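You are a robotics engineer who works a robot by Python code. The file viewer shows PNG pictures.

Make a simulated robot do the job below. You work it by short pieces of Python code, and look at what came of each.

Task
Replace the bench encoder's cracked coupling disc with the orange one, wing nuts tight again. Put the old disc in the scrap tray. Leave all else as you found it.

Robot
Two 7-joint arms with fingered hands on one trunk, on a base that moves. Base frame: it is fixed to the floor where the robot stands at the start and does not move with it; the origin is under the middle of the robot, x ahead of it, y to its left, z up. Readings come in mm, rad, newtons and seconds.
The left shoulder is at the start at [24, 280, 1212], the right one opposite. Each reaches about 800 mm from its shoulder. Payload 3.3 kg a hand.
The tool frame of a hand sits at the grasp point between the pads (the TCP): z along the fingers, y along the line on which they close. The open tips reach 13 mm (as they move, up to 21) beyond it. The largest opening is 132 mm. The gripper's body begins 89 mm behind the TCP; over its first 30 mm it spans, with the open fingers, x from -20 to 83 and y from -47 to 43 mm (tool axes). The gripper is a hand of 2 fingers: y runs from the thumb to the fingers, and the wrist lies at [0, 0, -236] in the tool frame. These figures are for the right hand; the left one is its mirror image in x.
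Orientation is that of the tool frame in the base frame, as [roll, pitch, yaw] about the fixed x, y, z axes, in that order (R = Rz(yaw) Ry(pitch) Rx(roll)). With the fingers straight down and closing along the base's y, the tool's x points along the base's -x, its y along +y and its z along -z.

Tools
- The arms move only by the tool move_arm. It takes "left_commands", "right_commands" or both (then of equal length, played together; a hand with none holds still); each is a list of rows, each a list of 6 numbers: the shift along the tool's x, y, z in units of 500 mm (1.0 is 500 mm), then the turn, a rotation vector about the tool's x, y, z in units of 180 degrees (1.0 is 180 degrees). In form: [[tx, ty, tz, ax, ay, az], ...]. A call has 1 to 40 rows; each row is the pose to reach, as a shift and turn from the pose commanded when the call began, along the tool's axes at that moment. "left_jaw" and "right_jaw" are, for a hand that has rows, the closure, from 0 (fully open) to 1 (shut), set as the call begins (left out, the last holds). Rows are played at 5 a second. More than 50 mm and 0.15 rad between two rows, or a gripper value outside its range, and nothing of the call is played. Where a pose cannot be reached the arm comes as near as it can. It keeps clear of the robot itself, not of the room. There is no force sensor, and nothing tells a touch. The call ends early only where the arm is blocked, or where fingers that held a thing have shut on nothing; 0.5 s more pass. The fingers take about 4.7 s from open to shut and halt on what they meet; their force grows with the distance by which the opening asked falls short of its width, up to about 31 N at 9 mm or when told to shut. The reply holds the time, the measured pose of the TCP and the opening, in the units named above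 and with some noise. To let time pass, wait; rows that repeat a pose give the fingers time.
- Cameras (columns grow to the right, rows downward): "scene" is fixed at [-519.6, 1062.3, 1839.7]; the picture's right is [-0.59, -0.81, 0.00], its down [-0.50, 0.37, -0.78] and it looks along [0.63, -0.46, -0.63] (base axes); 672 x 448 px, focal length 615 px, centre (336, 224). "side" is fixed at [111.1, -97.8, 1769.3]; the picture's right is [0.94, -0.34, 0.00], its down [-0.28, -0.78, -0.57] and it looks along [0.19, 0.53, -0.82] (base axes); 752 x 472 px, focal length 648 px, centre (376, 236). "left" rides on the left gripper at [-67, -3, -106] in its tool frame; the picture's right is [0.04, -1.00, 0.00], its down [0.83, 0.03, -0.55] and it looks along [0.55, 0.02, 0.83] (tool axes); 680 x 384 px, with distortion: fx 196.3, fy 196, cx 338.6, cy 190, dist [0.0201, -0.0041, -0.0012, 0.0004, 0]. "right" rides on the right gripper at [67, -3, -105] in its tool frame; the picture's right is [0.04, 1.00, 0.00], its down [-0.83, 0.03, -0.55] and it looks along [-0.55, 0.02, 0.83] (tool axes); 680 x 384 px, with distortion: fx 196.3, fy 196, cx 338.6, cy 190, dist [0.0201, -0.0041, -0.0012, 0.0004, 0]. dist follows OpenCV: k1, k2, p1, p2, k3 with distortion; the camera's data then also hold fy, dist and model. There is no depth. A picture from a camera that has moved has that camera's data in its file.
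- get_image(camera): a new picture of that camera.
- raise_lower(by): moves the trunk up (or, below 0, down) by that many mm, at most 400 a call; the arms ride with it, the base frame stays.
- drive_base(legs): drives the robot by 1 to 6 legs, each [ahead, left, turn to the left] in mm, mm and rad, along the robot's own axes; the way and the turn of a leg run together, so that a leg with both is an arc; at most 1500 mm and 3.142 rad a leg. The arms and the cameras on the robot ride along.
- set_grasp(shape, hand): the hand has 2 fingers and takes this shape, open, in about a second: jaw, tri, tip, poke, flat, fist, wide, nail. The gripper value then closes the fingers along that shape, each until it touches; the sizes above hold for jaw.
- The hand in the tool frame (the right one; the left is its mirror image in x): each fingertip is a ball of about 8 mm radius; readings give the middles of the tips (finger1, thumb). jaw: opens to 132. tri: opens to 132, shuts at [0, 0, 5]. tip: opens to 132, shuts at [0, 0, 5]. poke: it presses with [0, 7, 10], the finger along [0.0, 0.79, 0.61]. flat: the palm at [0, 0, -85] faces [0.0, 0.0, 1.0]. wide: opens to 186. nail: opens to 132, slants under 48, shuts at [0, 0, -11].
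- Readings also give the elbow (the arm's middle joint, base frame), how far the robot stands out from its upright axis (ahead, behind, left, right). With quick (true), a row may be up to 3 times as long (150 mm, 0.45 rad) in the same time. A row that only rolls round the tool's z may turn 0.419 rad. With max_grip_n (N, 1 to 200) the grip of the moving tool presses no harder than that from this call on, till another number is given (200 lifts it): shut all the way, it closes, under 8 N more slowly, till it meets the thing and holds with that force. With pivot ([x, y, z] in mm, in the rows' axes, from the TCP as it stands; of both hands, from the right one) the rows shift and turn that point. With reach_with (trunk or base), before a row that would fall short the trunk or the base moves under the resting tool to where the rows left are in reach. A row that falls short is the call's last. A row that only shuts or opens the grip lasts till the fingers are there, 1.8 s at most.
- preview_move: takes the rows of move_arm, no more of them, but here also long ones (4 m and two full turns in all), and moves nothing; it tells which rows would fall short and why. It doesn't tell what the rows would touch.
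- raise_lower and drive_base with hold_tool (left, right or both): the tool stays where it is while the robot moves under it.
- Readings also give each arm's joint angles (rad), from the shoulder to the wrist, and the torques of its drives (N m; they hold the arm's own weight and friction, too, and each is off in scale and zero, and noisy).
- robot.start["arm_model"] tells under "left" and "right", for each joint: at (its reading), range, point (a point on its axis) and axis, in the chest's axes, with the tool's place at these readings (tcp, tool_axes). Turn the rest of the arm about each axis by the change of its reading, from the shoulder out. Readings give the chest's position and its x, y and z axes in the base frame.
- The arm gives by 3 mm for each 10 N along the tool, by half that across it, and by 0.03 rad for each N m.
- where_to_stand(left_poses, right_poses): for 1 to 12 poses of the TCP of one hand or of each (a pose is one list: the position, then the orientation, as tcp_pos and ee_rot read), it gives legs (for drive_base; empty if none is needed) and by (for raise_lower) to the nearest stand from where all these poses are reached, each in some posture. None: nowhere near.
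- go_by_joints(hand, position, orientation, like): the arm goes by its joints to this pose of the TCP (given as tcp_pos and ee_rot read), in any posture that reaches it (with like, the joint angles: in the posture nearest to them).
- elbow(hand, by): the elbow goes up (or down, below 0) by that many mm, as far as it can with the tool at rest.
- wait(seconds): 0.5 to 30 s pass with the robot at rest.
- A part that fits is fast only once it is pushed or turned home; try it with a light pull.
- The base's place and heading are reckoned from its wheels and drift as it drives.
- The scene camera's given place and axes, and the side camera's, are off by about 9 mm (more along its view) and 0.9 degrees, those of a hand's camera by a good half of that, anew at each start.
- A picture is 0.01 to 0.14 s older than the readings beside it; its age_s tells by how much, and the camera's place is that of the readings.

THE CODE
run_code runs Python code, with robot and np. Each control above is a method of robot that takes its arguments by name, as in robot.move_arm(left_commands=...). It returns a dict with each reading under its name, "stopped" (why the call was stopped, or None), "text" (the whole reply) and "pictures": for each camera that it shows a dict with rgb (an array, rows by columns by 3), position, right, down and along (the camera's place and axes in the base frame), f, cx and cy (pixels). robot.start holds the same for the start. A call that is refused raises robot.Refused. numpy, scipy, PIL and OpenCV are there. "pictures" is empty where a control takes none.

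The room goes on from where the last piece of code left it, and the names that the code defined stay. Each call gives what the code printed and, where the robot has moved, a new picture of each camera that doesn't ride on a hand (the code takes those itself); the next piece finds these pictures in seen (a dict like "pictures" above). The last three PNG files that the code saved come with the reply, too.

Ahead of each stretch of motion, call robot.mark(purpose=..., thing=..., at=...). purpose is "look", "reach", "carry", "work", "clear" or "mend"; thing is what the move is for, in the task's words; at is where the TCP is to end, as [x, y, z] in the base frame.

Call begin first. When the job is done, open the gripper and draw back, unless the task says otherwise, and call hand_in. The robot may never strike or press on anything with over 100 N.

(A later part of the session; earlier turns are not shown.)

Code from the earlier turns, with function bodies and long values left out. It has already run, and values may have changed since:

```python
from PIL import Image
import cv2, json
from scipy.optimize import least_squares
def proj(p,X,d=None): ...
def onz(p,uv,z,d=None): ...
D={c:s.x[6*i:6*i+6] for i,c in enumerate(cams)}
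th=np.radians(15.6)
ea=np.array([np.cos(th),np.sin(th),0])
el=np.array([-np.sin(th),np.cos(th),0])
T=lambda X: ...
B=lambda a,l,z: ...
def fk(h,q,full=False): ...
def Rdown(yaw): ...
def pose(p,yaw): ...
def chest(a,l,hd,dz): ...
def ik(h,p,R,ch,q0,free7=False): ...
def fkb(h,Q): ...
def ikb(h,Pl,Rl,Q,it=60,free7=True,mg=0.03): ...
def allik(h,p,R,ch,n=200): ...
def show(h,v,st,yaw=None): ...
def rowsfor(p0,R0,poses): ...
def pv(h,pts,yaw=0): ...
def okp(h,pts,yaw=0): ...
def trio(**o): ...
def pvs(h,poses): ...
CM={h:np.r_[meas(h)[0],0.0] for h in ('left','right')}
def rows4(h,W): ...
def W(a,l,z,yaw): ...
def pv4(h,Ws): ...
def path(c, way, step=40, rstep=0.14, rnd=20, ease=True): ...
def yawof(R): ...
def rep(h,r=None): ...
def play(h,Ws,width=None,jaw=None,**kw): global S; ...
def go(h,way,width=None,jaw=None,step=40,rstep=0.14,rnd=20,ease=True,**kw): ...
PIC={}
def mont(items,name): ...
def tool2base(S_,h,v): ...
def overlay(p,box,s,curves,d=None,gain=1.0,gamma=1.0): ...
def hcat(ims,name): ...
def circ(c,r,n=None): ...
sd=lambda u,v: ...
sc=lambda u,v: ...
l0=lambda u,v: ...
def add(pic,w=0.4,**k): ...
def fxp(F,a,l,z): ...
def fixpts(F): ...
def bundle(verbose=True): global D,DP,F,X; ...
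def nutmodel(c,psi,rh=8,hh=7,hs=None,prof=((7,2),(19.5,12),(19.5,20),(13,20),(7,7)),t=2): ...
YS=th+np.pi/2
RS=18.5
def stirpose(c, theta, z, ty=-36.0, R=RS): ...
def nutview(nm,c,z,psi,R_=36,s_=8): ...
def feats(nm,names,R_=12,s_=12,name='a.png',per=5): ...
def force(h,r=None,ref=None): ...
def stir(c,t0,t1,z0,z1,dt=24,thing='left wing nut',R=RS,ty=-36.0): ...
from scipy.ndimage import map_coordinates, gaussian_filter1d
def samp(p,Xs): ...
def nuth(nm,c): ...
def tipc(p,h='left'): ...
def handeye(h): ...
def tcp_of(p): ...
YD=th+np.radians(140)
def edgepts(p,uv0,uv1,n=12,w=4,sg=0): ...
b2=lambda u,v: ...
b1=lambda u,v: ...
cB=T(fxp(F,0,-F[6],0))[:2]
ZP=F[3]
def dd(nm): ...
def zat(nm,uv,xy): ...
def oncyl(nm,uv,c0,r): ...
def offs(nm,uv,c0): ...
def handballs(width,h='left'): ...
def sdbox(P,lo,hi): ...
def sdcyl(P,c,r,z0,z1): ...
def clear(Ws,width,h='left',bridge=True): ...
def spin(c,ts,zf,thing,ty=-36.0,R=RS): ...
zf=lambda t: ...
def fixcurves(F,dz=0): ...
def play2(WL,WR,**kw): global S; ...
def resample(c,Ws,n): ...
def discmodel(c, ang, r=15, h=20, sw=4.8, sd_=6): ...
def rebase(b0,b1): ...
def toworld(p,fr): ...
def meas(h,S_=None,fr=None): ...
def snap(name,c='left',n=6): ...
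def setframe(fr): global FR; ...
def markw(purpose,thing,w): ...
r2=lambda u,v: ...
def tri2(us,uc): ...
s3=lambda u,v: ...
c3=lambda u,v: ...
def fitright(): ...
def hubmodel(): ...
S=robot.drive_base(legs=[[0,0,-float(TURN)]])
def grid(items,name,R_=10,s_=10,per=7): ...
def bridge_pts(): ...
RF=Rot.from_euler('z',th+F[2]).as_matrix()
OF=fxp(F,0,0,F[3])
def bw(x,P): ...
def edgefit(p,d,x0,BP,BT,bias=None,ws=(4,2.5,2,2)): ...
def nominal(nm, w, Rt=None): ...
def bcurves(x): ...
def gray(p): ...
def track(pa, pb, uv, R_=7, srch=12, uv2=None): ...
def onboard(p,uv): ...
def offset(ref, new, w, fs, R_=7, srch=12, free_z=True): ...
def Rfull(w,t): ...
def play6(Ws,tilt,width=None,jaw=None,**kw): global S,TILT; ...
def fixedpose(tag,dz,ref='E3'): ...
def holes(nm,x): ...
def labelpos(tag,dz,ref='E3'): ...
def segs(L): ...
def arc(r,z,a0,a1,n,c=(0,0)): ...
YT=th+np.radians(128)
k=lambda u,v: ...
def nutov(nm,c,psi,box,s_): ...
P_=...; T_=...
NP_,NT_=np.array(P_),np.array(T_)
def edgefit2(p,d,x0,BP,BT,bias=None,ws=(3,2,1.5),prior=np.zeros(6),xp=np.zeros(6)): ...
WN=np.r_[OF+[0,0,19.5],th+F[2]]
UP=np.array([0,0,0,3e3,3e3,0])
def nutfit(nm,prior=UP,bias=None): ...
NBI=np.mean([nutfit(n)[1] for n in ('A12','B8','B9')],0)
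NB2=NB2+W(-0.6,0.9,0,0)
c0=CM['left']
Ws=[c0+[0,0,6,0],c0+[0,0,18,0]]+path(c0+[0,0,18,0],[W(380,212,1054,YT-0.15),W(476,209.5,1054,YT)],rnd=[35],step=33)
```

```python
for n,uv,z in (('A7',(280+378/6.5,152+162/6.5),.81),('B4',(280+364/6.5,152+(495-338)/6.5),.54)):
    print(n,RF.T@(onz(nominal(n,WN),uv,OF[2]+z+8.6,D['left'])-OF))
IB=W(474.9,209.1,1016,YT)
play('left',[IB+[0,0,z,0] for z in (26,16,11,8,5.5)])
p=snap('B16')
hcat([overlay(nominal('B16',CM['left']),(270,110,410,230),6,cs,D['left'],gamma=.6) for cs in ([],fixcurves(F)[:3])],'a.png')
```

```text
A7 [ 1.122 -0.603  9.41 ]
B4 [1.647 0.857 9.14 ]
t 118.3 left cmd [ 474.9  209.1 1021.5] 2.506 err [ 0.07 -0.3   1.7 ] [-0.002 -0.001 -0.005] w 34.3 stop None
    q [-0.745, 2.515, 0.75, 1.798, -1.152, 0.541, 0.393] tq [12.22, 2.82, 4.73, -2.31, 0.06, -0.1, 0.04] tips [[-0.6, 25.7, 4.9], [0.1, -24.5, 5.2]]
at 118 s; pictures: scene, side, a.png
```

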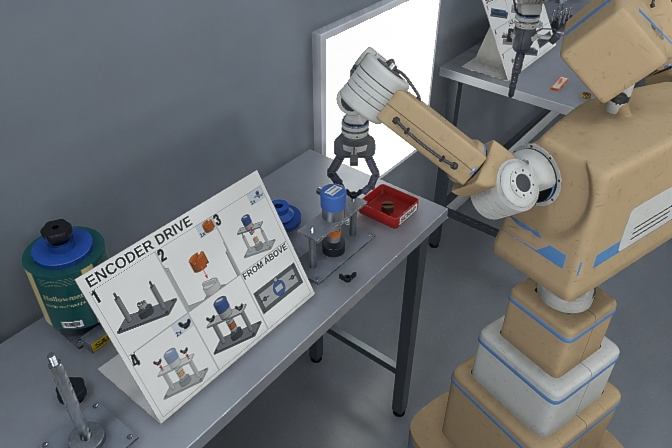

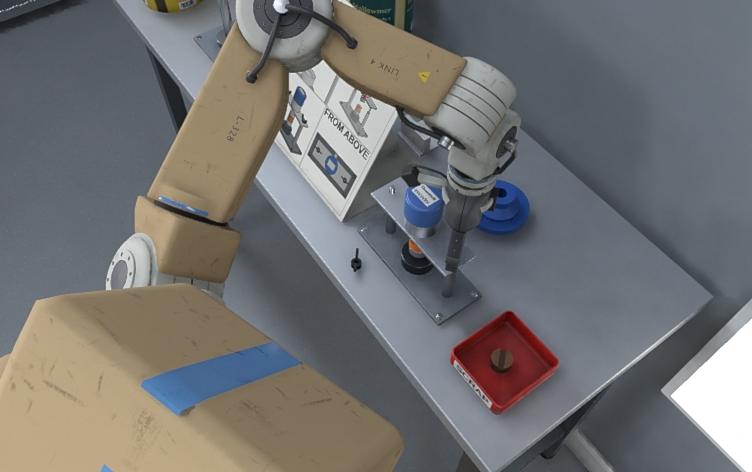

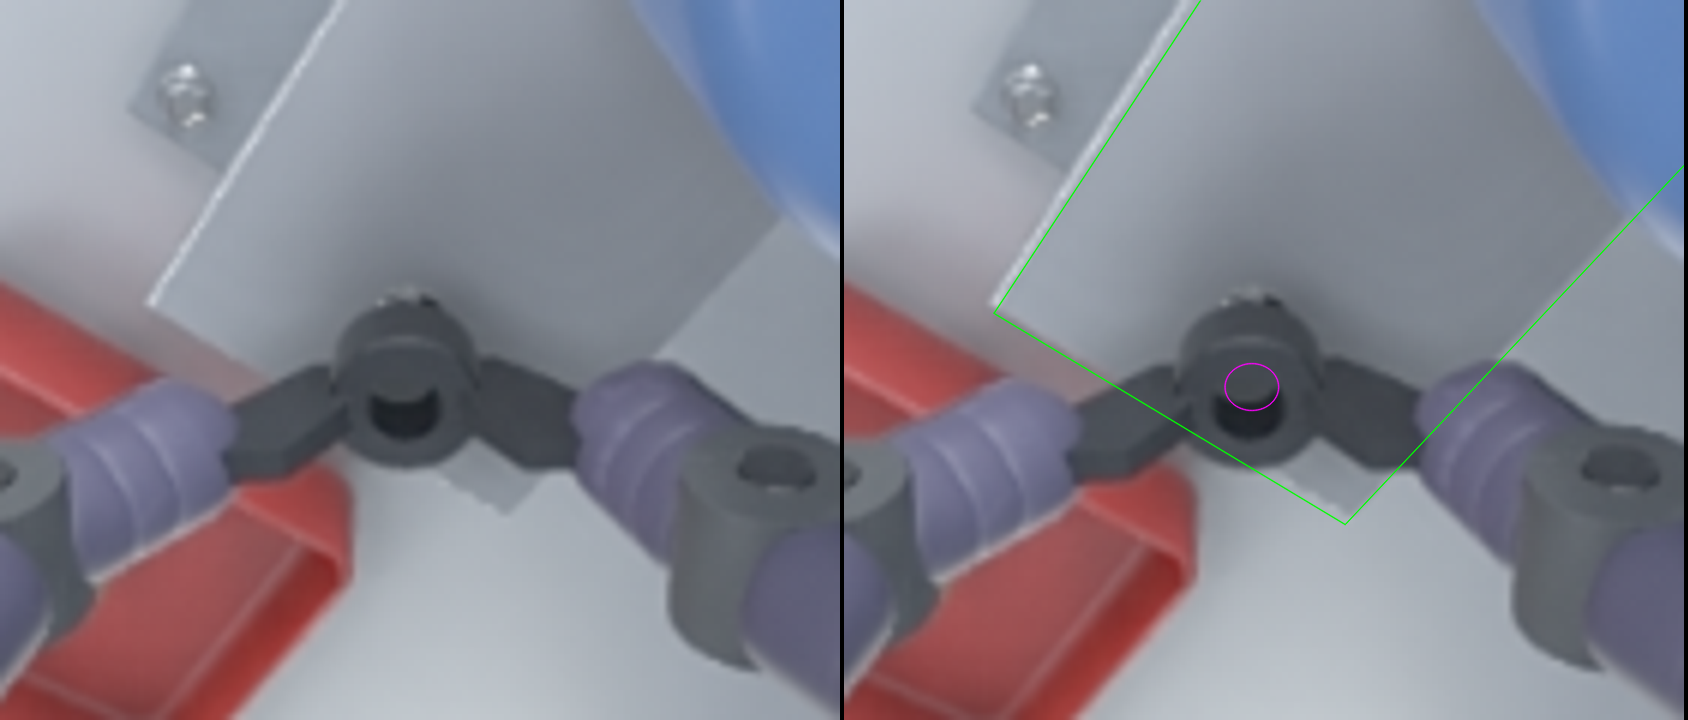

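```python
IB=IB+W(-0.2,0.3,0,0)
markw('work','right wing nut',IB)
play('left',[IB+[0,0,z,0] for z in (2.5,0,-1.3)])
p=snap('B17')
if meas('left')[0][2]-CM['left'][2]<4:
    c0=CM['left']; play('left',[c0+[0,0,-0.3*k/10,-1.35*k/10] for k in range(1,11)])
p=snap('B18')
hcat([overlay(PIC[n],(270,130,410,230),5,[],gamma=.6) for n in ('B17','B18')],'a.png')
```

```text
t 119.1 left cmd [ 474.7  209.4 1014.7] 2.506 err [ 0.13 -0.36  1.9 ] [-0.005 -0.    -0.006] w 34.7 stop None
    q [-0.757, 2.508, 0.747, 1.805, -1.141, 0.525, 0.396] tq [10.55, 2.69, 3.38, -2.33, -0.05, -0.17, -0.04] tips [[-0.6, 25.7, 4.9], [0.1, -24.5, 5.2]]
t 121.4 left cmd [ 474.7  209.4 1014.4] 1.156 err [-1.14 -0.43  2.9 ] [-0.001  0.004  0.001] w 34.7 stop None
    q [-0.782, 2.498, 0.787, 1.792, -1.18, 0.52, -0.96] tq [10.84, 2.53, 3.79, -2.67, -0.16, -0.56, -0.06] tips [[-0.6, 25.7, 4.9], [-0.6, -25.5, 4.0]]
at 121 s; pictures: scene, side, a.png
```

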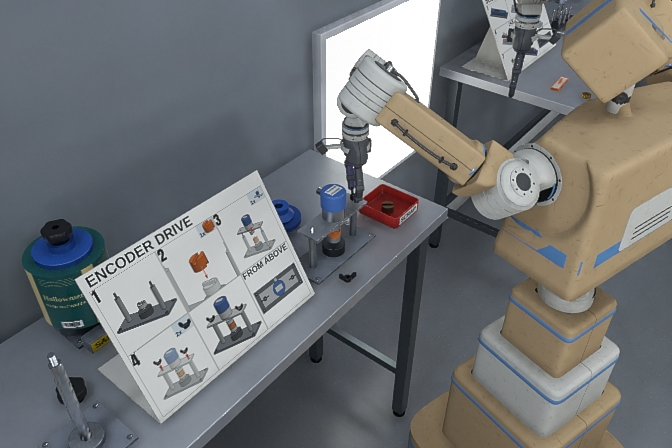

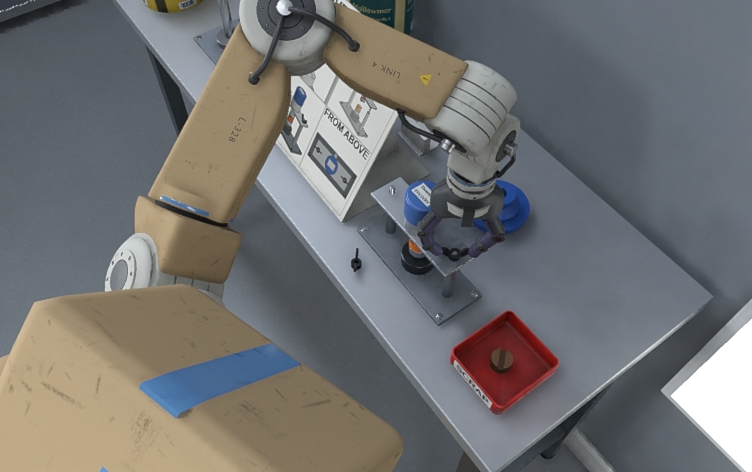

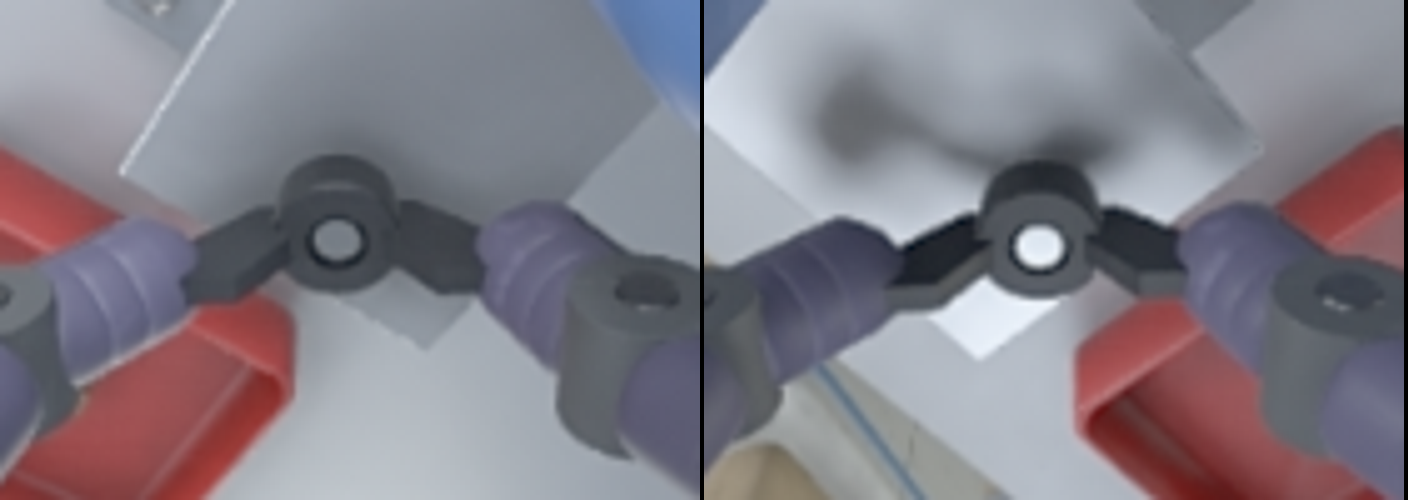

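```python
def tostir(c,z,theta1=282,n=6):
    c0=CM['left'].copy(); ph0=c0[3]-th; t0=ph0+np.pi; o=[]
    for k in range(1,n+1):
        s=k/n; ph=ph0+(np.pi/2-ph0)*min(1,k/(n-1)); t=t0+(np.radians(theta1)-t0)*min(1,s*1.25); r=36+(RS-36)*max(0,(s-.34)/.66)
        o.append(W(c[0]-r*np.sin(t)-36*np.sin(ph),c[1]+r*np.cos(t)+36*np.cos(ph)+.5*s,c0[2]+(z-c0[2])*s,th+ph))
    return o
cBs=np.array([475.3,208.9])
play('left',[CM['left']],width=56)
zf=lambda t:ZP+17.7+4.3-1.15*(282-t)/360
Ws=tostir(cBs,zf(282))+[stirpose(cBs,np.radians(t),zf(t)) for t in [264,243]+list(range(213,-58,-30))]; clear(Ws,56)
markw('work','right wing nut',Ws[-1]); play('left',Ws)
p=snap('B19')
def nuth2(nm,c):
    PIC['tmp']=nominal(nm,PIC[nm]['CM']['left']); nuth('tmp',c)
for n in ('B2','B3','B19'): nuth2(n,cB)
hcat([overlay(PIC[n],(325,125,415,225),5.5,[],gamma=.6) for n in ('B2','B3','B19')],'a.png')
```

```text
t 122.4 left cmd [ 474.7  209.4 1014.4] 1.156 err [ 1.1  -0.21  0.7 ] [-0.001  0.004 -0.001] w 56.3 stop None
    q [-0.784, 2.496, 0.785, 1.794, -1.178, 0.515, -0.96] tq [12.55, 2.89, 4.57, -2.29, -0.02, -0.04, 0.0] tips [[0.0, 36.3, 6.5], [-0.4, -36.9, 5.0]]
{'board': 131.5, 'posts': 16.3, 'studs': 5.3, 'cone': 117.9, 'tray': 101.3, 'enc': 14.6, 'bridge': 8.1, 'gland': 36.4}
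t 126.5 left cmd [ 454.8  219.5 1013.1] 1.843 err [-0.16  1.09 -2.01] [ 0.002  0.006 -0.002] w 57.9 stop None
    q [-0.754, 2.429, 0.806, 1.908, -1.206, 0.48, -0.232] tq [12.39, 3.27, 5.64, -2.24, 0.5, -0.23, -0.02] tips [[0.0, 36.3, 6.5], [-0.8, -38.4, 4.4]]
tmp far -6.45 stud -1.85 near 14.25 h_far 8.02 h_near 3.92
tmp far -8.15 stud -2.05 near 13.00 h_far 10.87 h_near 6.18
tmp far -9.45 stud -4.40 near 13.35 h_far 6.79 h_near 3.92
at 126 s; pictures: scene, side, a.png
```

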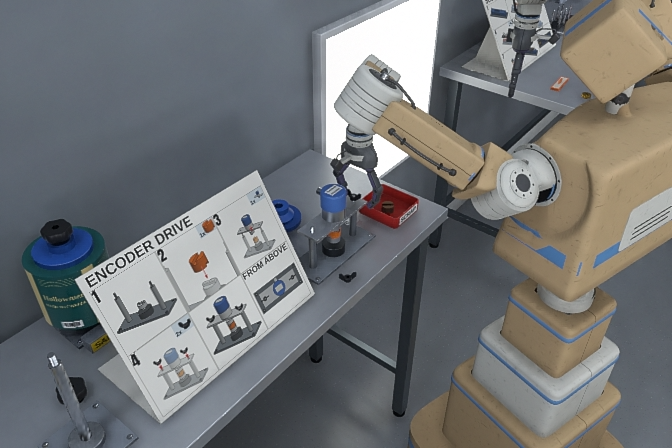

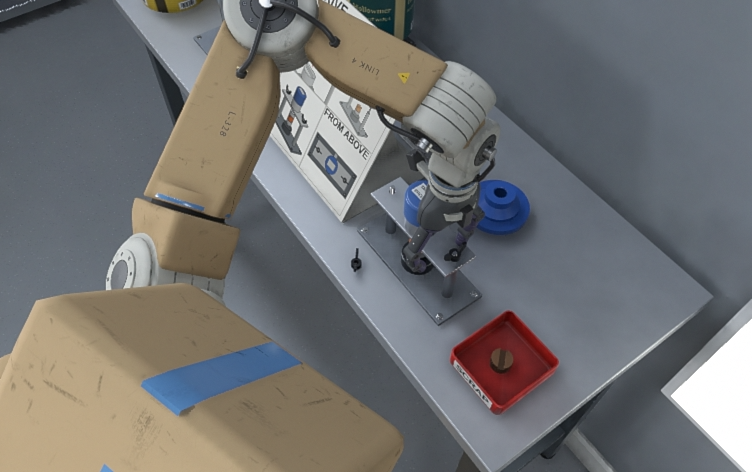

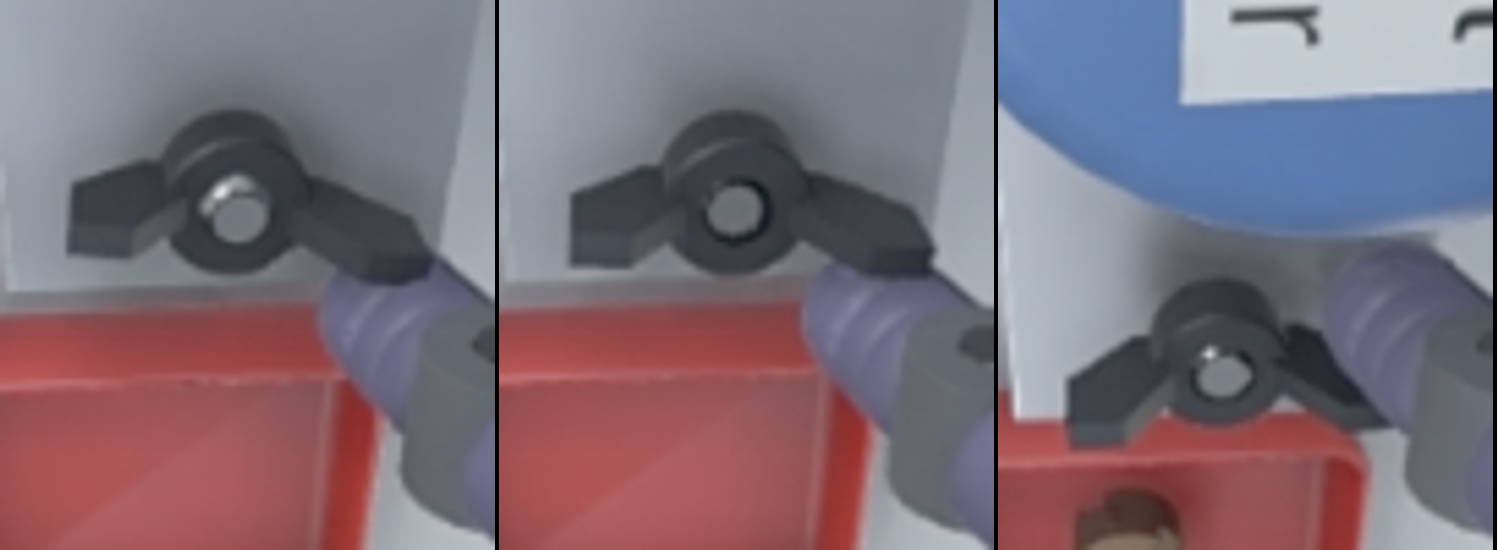

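```python
def hforce(r=None):
    r=r or S; q=np.array(r['left_joint angles']); p,R,pts,axs=fkb('left',q[None]); CR=np.array(r['chest axes']).T; tip=p[0]+R[0]@np.array(r['left_fingertips'][1])
    J=np.cross(axs[0],tip-pts[0])@CR.T; tq=np.array(r['left_joint torques'])[4:]-[0.02,-0.05,0.01]
    return np.linalg.lstsq(J[4:]@np.array([ea,el]).T,tq,rcond=None)[0]
def wingangle(nm,c,z,guess):
    p=PIC[nm]; best=[]
    for ps in np.arange(guess-50,guess+50,1.):
        u=np.cos(np.radians(ps))*el-np.sin(np.radians(ps))*ea; c3=B(c[0],c[1],z)
        best.append((samp(p,np.array([c3-r*u+[0,0,h] for r,h in ((14,16),(17,18),(18,15),(15,12),(19,19))])).mean(),ps))
    b=np.array(best); w=np.exp(-(b[:,0]-b[:,0].min())/6); return (w*b[:,1]).sum()/w.sum()
zf=lambda t:ZP+19+max(0,4.3-1.15*(282-t)/360)
spin(cBs,list(range(-87,-988,-30)),zf,'right wing nut'); print(hforce())
p=snap('B20'); snap('B20side','side')
hcat([overlay(PIC['B20'],(325,125,465,245),5,[],gamma=.6),overlay(PIC['B20side'],(415,215,495,295),7,[],gamma=.6)],'a.png')
```

```text
t 133.2 left cmd [ 420.8  208.4 1011.4] 1.843 err [-0.96  0.91  0.46] [-0.003  0.003 -0.007] w 53.2 stop None
    q [-0.735, 2.398, 0.871, 2.079, -1.208, 0.45, -0.082] tq [9.89, 3.54, 3.45, -2.26, -0.79, 0.06, 0.08] tips [[0.0, 36.3, 6.5], [-0.1, -33.8, 4.2]]
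[-0.001  0.003]
at 133 s; pictures: scene, side, a.png
```

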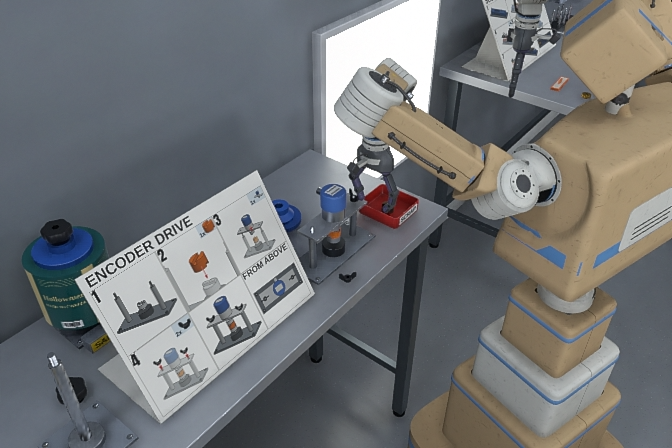

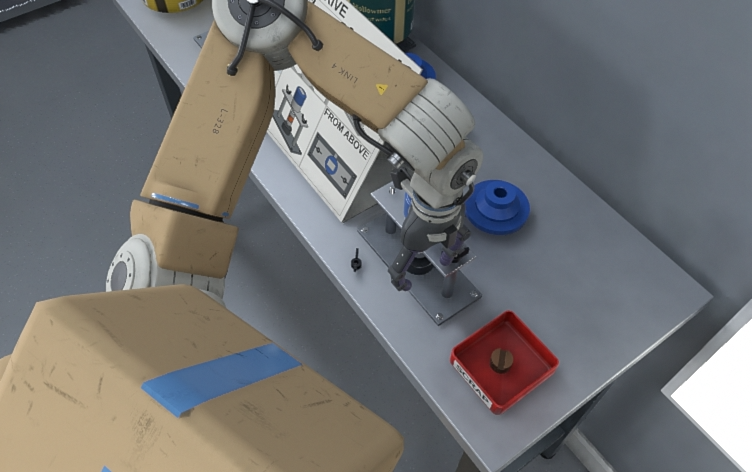

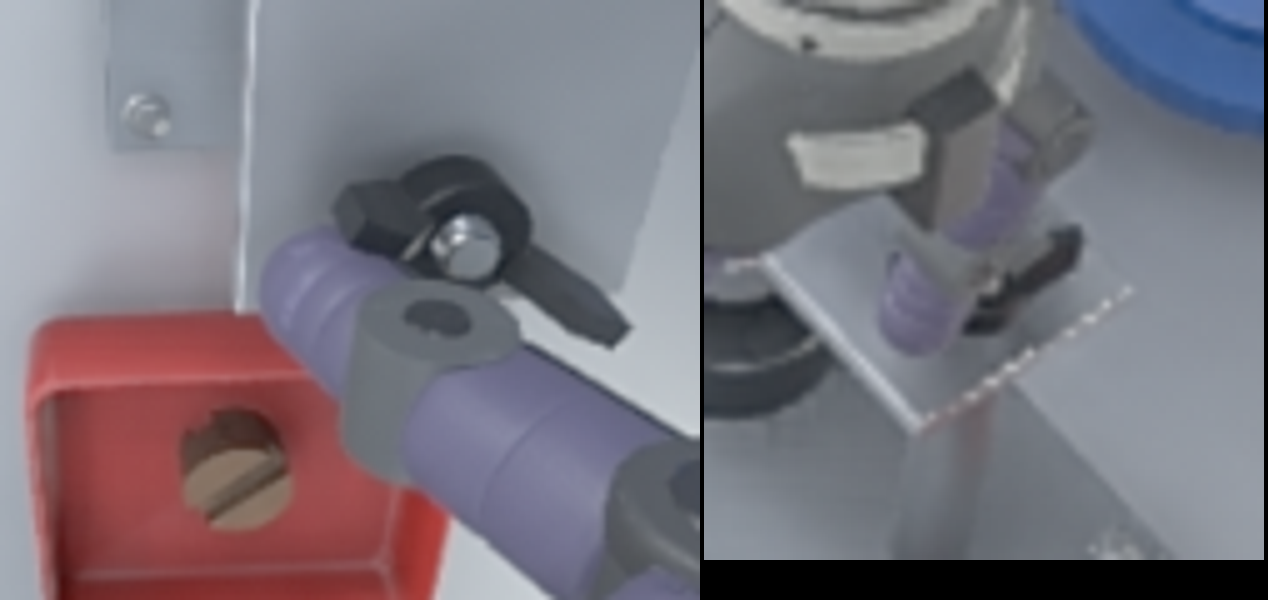

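```python
tB=-987
for k in range(7):
    spin(cBs,[tB-15,tB-30],zf,'right wing nut'); tB-=30; f=1000*hforce(); print(tB%360,f,np.linalg.norm(f))
    if np.linalg.norm(f)>5.5: break
p=snap('B21'); snap('B21side','side'); snap('B21scene','scene')
hcat([overlay(PIC['B21'],(325,125,465,245),5,[],gamma=.6),overlay(PIC['B21side'],(415,215,495,295),7,[],gamma=.6)],'a.png')
```

```text
t 134.1 left cmd [ 422.8  217.8 1011.3] 1.843 err [-0.54  1.14  1.25] [ 0.002  0.004 -0.004] w 54.3 stop None
    q [-0.723, 2.377, 0.852, 2.075, -1.218, 0.449, -0.113] tq [10.43, 2.93, 3.64, -2.41, -0.63, -0.62, 0.07] tips [[0.0, 36.3, 6.5], [-0.1, -35.3, 4.8]]
63 [2.134 2.352] 3.175668192680434
t 135.3 left cmd [ 429.2  224.9 1011.2] 1.843 err [-2.    1.9  -0.25] [ 0.002  0.004 -0.004] w 55.4 stop None
    q [-0.719, 2.365, 0.829, 2.046, -1.223, 0.449, -0.161] tq [11.03, 3.63, 4.38, -2.46, -0.18, -0.7, 0.1] tips [[0.0, 36.3, 6.5], [-0.1, -36.8, 3.7]]
33 [2.585 1.054] 2.7919467678691174
t 136.2 left cmd [ 438.3  227.9 1011.2] 1.843 err [-1.09  1.08  1.21] [ 0.002  0.004 -0.003] w 55.8 stop None
    q [-0.726, 2.374, 0.815, 2.0, -1.223, 0.456, -0.199] tq [11.65, 3.53, 4.94, -2.45, 0.26, -0.65, 0.05] tips [[0.0, 36.3, 6.5], [0.0, -36.4, 5.2]]
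3 [ 2.596 -0.314] 2.614520097334544
t 137.1 left cmd [ 447.7  225.9 1011.2] 1.843 err [-1.54  1.15  0.31] [ 0.     0.003 -0.001] w 56.7 stop None
    q [-0.74, 2.395, 0.806, 1.951, -1.216, 0.464, -0.225] tq [11.91, 3.51, 5.35, -2.28, 0.42, -0.41, 0.01] tips [[0.0, 36.3, 6.5], [-0.2, -38.5, 5.7]]
333 [ 1.742 -0.965] 1.9915224435575458
t 138.0 left cmd [ 454.8  219.5 1011.2] 1.843 err [-0.2   1.72 -0.49] [0.001 0.003 0.   ] w 54.7 stop None
    q [-0.759, 2.426, 0.808, 1.911, -1.206, 0.475, -0.229] tq [11.6, 4.26, 6.26, -2.96, 1.04, -0.3, -0.07] tips [[0.0, 36.3, 6.5], [-1.1, -36.1, 4.3]]
303 [ 1.768 -3.07 ] 3.543046381535657
t 138.7 left cmd [ 457.8  210.4 1011.2] 1.843 err [-1.49  4.05 -0.29] [0.003 0.005 0.007] w 54.3 stop None
    q [-0.773, 2.456, 0.815, 1.887, -1.201, 0.483, -0.215] tq [12.37, 4.76, 7.99, -3.19, 2.26, -0.36, -0.23] tips [[0.0, 36.3, 6.5], [-1.1, -36.1, 4.3]]
273 [ 2.859 -7.011] 7.571306480125691
at 139 s; pictures: scene, side, a.png
```

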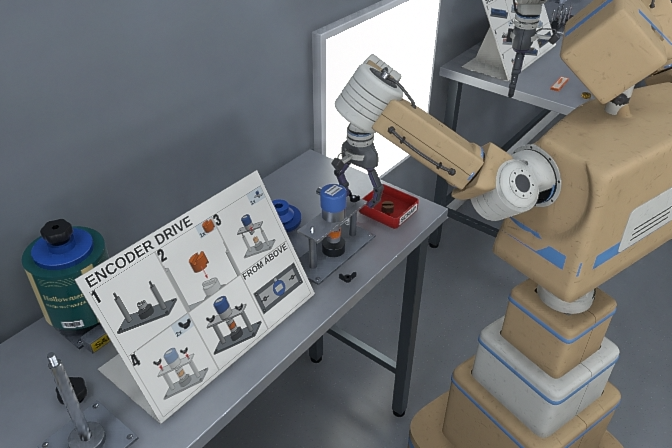

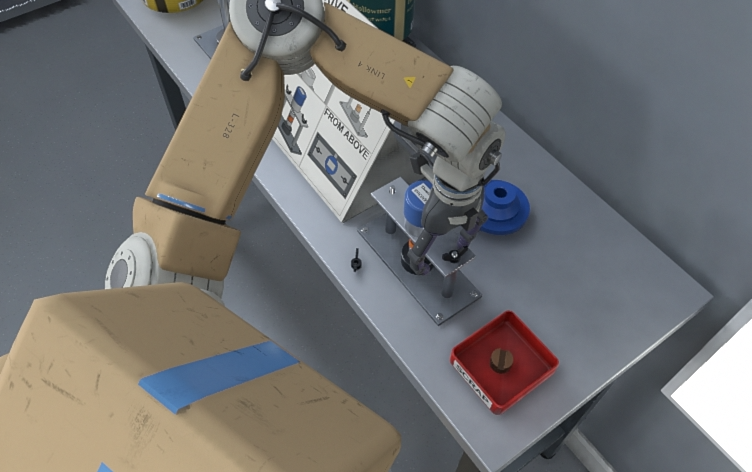

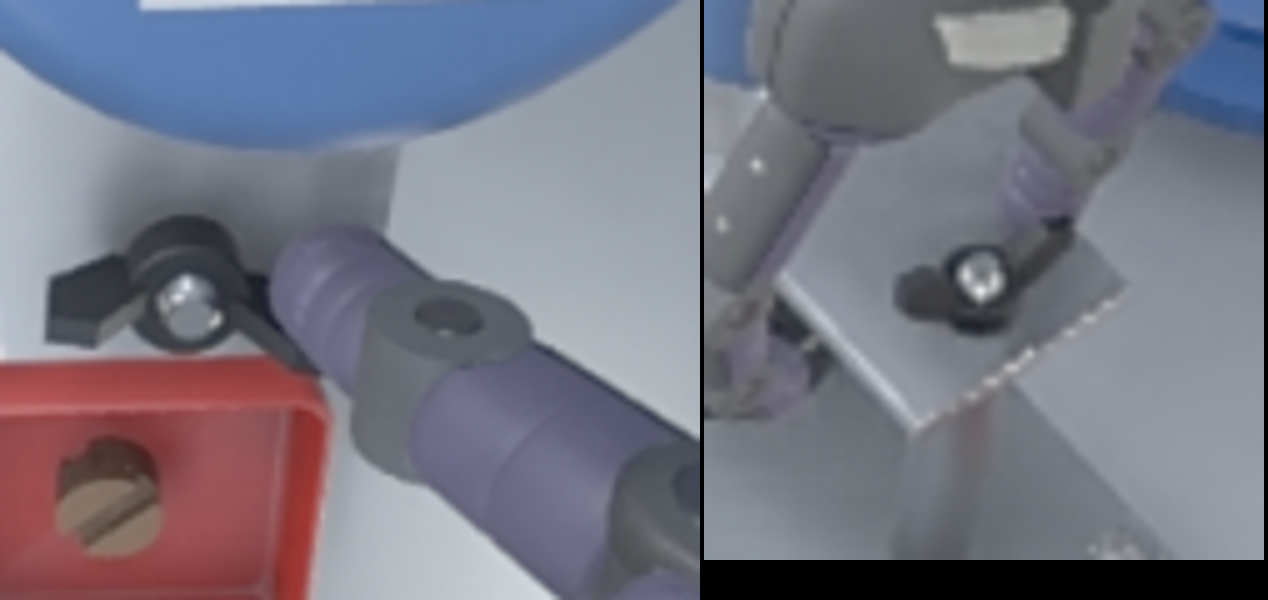

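```python
from scipy.optimize import minimize
def nutmask(p,c3,psi,box,k=4):
    m=np.zeros(((box[3]-box[1])*k,(box[2]-box[0])*k),np.uint8); cs=nutmodel(c3,psi,rh=8.7,hh=8.7,prof=((7,1),(20,12),(20,20),(13,20),(7,7)))
    for g in (np.r_[cs[0],circ(c3+[0,0,8.7],8.0)],np.r_[cs[2],cs[3]],np.r_[cs[4],cs[5]]):
        uv=(proj(p,g,D[p['cam']])-box[:2])*k-.5; cv2.fillConvexPoly(m,cv2.convexHull((uv*16).round().astype(np.int32)),255,cv2.LINE_AA,4)
    return cv2.GaussianBlur(cv2.resize(m.astype(np.float32)/255,None,fx=1/k,fy=1/k,interpolation=cv2.INTER_AREA),(0,0),.7)
def wingfit(nm,c,guess,z=None):
    p=PIC[nm]; z=ZP if z is None else z; u,v=proj(p,B(c[0],c[1],z+10),D['left'])[0].round().astype(int); box=(u-45,v-40,u+45,v+40)
    I=p['rgb'][box[1]:box[3],box[0]:box[2]]; dark=((62-I.max(2))/22).clip(0,1)
    yy,xx=np.mgrid[box[1]:box[3],box[0]:box[2]]; ok=np.ones(dark.shape,np.uint8)
    cv2.fillPoly(ok,[np.array([(376,178),(388,166),(402,168),(445,188),(500,220),(470,270),(420,240),(392,220),(390,202),(377,190)])-box[:2]],0)
    f=lambda x:(((nutmask(p,B(c[0]+x[0],c[1]+x[1],z),np.radians(x[2]*3),box)-dark)*ok)**2).sum()
    g=min(([0,0,a/3] for a in np.arange(guess-40,guess+41,5)),key=f)
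    s=minimize(f,g,method='Nelder-Mead',options=dict(initial_simplex=np.r_[[g],g+np.eye(3)],xatol=.02,fatol=.02)); return s.x[:2],s.x[2]*3
print(wingfit('B1',cB,0),wingfit('B20',cB,60),wingfit('B21',cB,260))
def pushpose(c,psi,defl,z,r=16.0):
    u=np.array([-np.sin(psi),np.cos(psi)]); t=np.array([np.cos(psi),np.sin(psi)])   # t: clockwise
    q=np.array(c)+r*u+(defl-9.0)*t; return W(q[0]-36,q[1]+.5,z,YS)
def tighten(c,cm,psi,adv,defl,nm,thing):
    w=pushpose(c,np.radians(psi-adv),defl,ZP+18.5); markw('work',thing,w); play('left',[(CM['left']+w)/2,w]); f=1000*hforce(); snap(nm)
    o,ps=wingfit(nm,cm,psi-adv); print('force',f.round(1),np.linalg.norm(f).round(1),'wing',round(ps,1),o.round(1)); return ps
ps=wingfit('B21',cB,260)[1]
ps=tighten(cBs,cB,ps,10,8,'B22','right wing nut')
hcat([overlay(PIC[n],(325,135,425,225),7,[],gamma=.6) for n in ('B21','B22')],'a.png')
```

```text
(array([-0.179, -1.43 ]), np.float64(0.3446921151787986)) (array([-0.098,  0.089]), np.float64(60.97358947045983)) (array([-0.596,  1.159]), np.float64(256.52503749310836))
t 139.4 left cmd [ 454.4  203.9 1010.7] 1.843 err [ 0.09  6.83 -0.49] [0.007 0.004 0.016] w 57.3 stop None
    q [-0.777, 2.466, 0.826, 1.901, -1.197, 0.48, -0.18] tq [11.96, 5.34, 9.79, -2.37, 3.62, 0.34, -0.46] tips [[0.0, 36.3, 6.5], [0.8, -37.2, 3.5]]
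force [  0.7 -12.1] 12.1 wing 247.8 [ 0.4 -0.6]
at 139 s; pictures: scene, side, a.png
```

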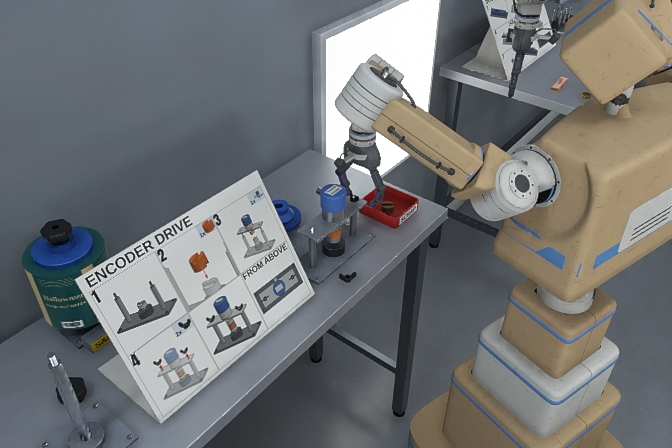

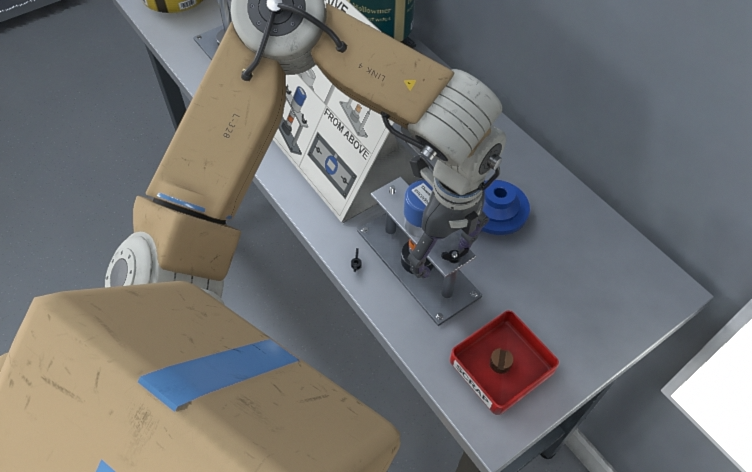

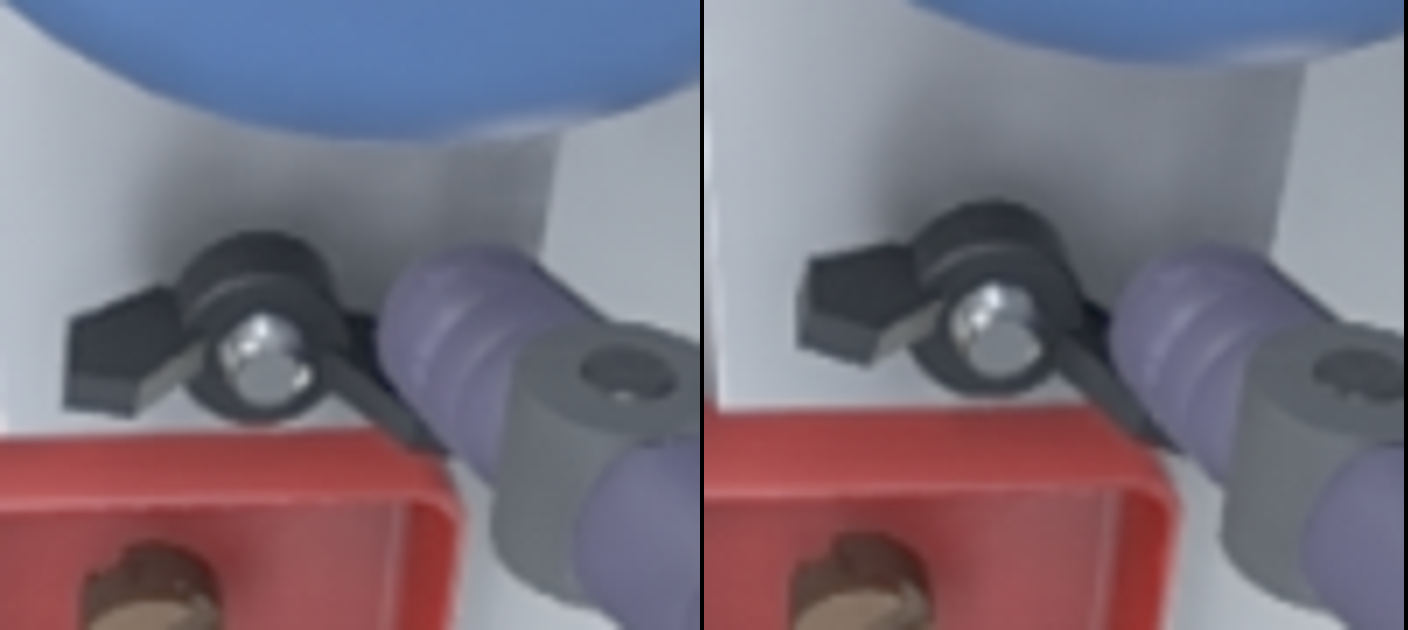

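```python
ps=tighten(cBs,cB,ps,13,12.5,'B23','right wing nut')
hcat([overlay(PIC[n],(325,135,425,225),7,[],gamma=.6) for n in ('B22','B23')],'a.png')
```

```text
t 140.3 left cmd [ 450.3  197.3 1010.7] 1.843 err [ 0.84 10.21  0.21] [0.011 0.001 0.029] w 59.1 stop None
    q [-0.777, 2.48, 0.84, 1.916, -1.197, 0.476, -0.136] tq [11.45, 6.17, 11.91, -1.39, 5.51, 1.57, -0.79] tips [[0.0, 36.3, 6.5], [0.5, -40.0, 4.5]]
force [ -3.8 -18.9] 19.3 wing 236.0 [-0.2 -1.4]
at 140 s; pictures: scene, side, a.png
```

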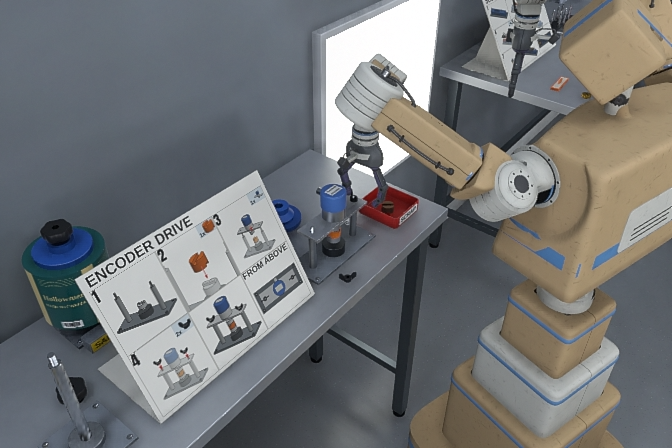

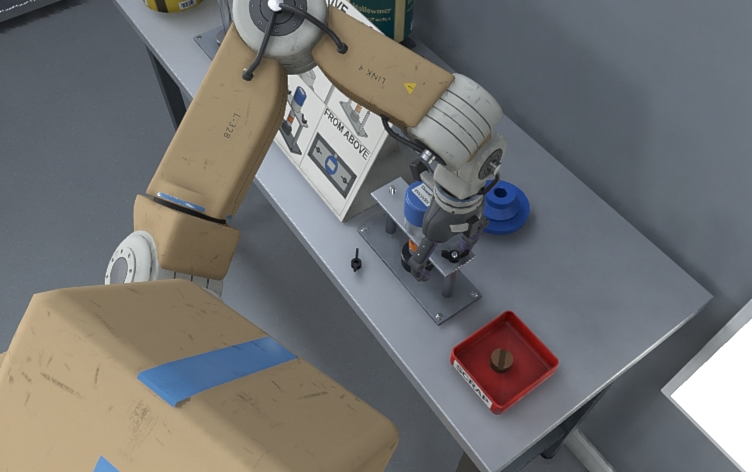

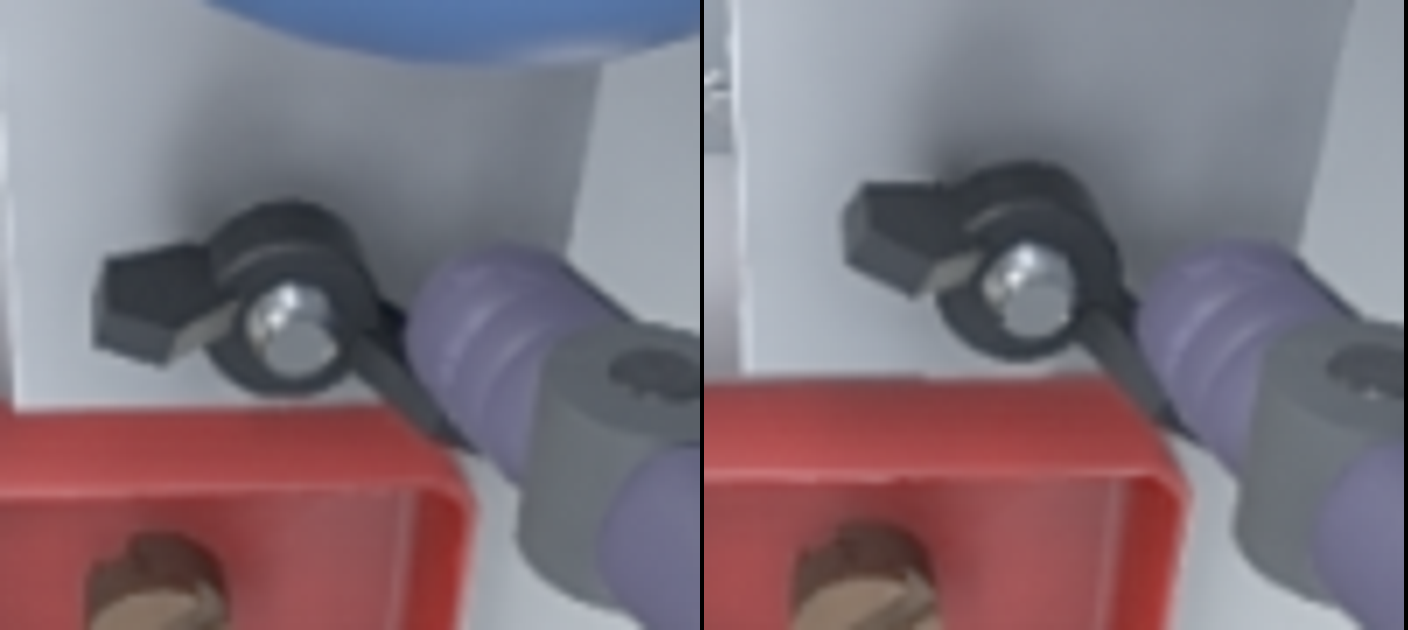

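```python
def tighten(c,cm,psi,adv,defl,nm,thing,r=16):
    w=pushpose(c,np.radians(psi-adv),defl,ZP+18.5,r); markw('work',thing,w); play('left',[(CM['left']+w)/2,w]); f=1000*hforce(); snap(nm)
    o,ps=wingfit(nm,cm,psi-adv); a=np.radians(ps); print('force',f.round(1),'normal %.1f radial %.1f'%(f@[np.cos(a),np.sin(a)],f@[-np.sin(a),np.cos(a)]),'wing',round(ps,1),o.round(1)); return ps
ps=tighten(cBs,cB,ps,8,15.5,'B24','right wing nut',r=14.5)
hcat([overlay(PIC[n],(325,135,425,225),7,[],gamma=.6) for n in ('B23','B24')],'a.png')
```

```text
t 141.2 left cmd [ 445.7  194.9 1010.7] 1.843 err [ 2.25 10.33 -0.29] [ 0.014 -0.003  0.038] w 60.1 stop None
    q [-0.775, 2.48, 0.846, 1.936, -1.197, 0.469, -0.108] tq [10.73, 6.51, 12.71, 0.36, 6.13, 3.1, -0.94] tips [[0.0, 36.3, 6.5], [0.2, -40.9, 5.1]]
force [-10.2 -21.6] normal 23.4 radial 5.2 wing 232.3 [0.3 0. ]
at 141 s; pictures: scene, side, a.png
```

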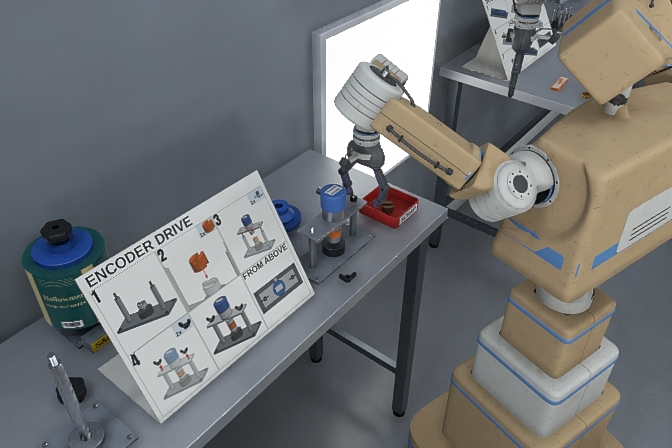

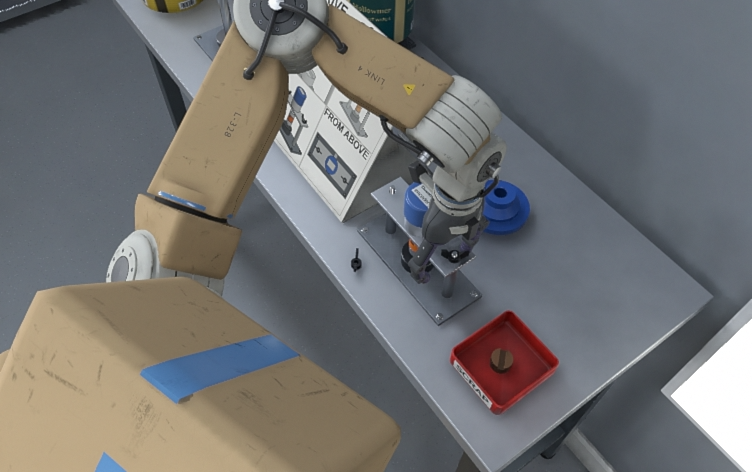

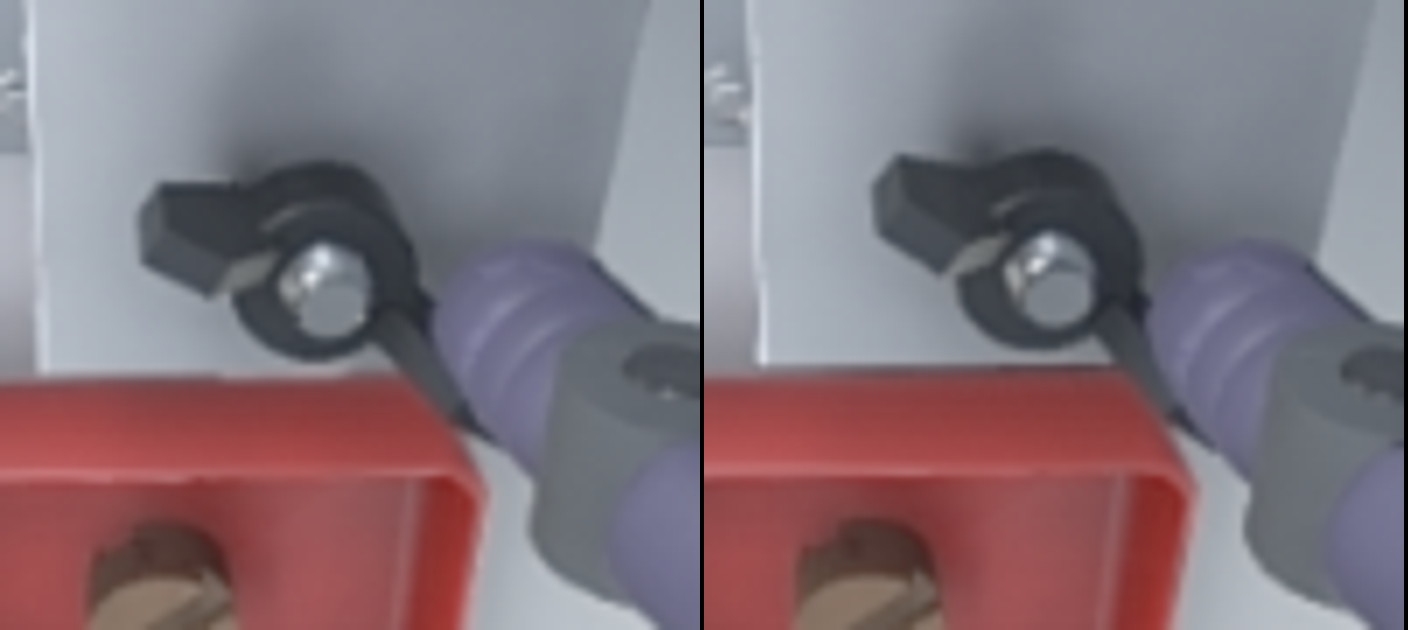

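```python
psB=ps
w1=pushpose(cBs,np.radians(ps),5,ZP+18.5); w2=pushpose(cBs,np.radians(ps),-4,ZP+20,r=17)
NA2=W(393.1,340.7,902,YD-0.015)
markw('clear','right wing nut',w2+[0,0,26,0]); play('left',[w1,w2,w2+[0,0,12,0]])
snap('B25'); print(wingfit('B25',cB,ps))
Ws=path(CM['left'],[w2+[0,0,28,0],W(378,222,1038,YS+0.4),W(388,338,975,YD-0.015),NA2+[0,0,26,0]],rnd=[10,25,30])+[NA2+[0,0,12,0],NA2]; clear(Ws,56); pv4('left',Ws)
markw('reach','left wing nut',NA2); play('left',Ws)
p=snap('A13'); x,r_=nutfit('A13',bias=NBI); print(x[:3].round(2),np.degrees(x[3:]).round(1),np.median(np.abs(r_)).round(2))
hcat([overlay(PIC['A13'],(270,130,410,230),5,[],gamma=.6),overlay(PIC['A13'],(300,230,420,384),5,[],gamma=.7)],'a.png')
```

```text
t 142.3 left cmd [ 460.7  209.3 1024.2] 1.843 err [-0.08  0.1   0.91] [-0.001  0.002 -0.001] w 49.7 stop None
    q [-0.756, 2.464, 0.836, 1.862, -1.227, 0.513, -0.241] tq [11.23, 3.74, 4.37, -2.51, 0.04, 0.05, -0.02] tips [[0.0, 36.3, 6.5], [0.1, -28.7, 2.5]]
(array([0.312, 0.377]), np.float64(233.34862894759124))
{'board': 36.2, 'posts': 32.3, 'studs': 20.7, 'cone': 143.4, 'tray': 132.4, 'enc': 10.0, 'bridge': 8.1, 'gland': 48.7}
every row is in reach
t 145.1 left cmd [393.1 340.7 902. ] 2.701 err [-0.05  1.19  0.9 ] [-0.003 -0.001 -0.003] w 55.2 stop None
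    q [-0.637, 2.019, 0.346, 2.164, -1.077, 0.094, 0.408] tq [8.35, 6.43, 4.39, -0.51, -0.1, -0.1, 0.04] tips [[0.0, 36.3, 6.5], [-0.2, -36.6, 5.3]]
[1.71 2.46 1.23] [ 0.  -0.  -0.1] 0.07
at 145 s; pictures: scene, side, a.png
```

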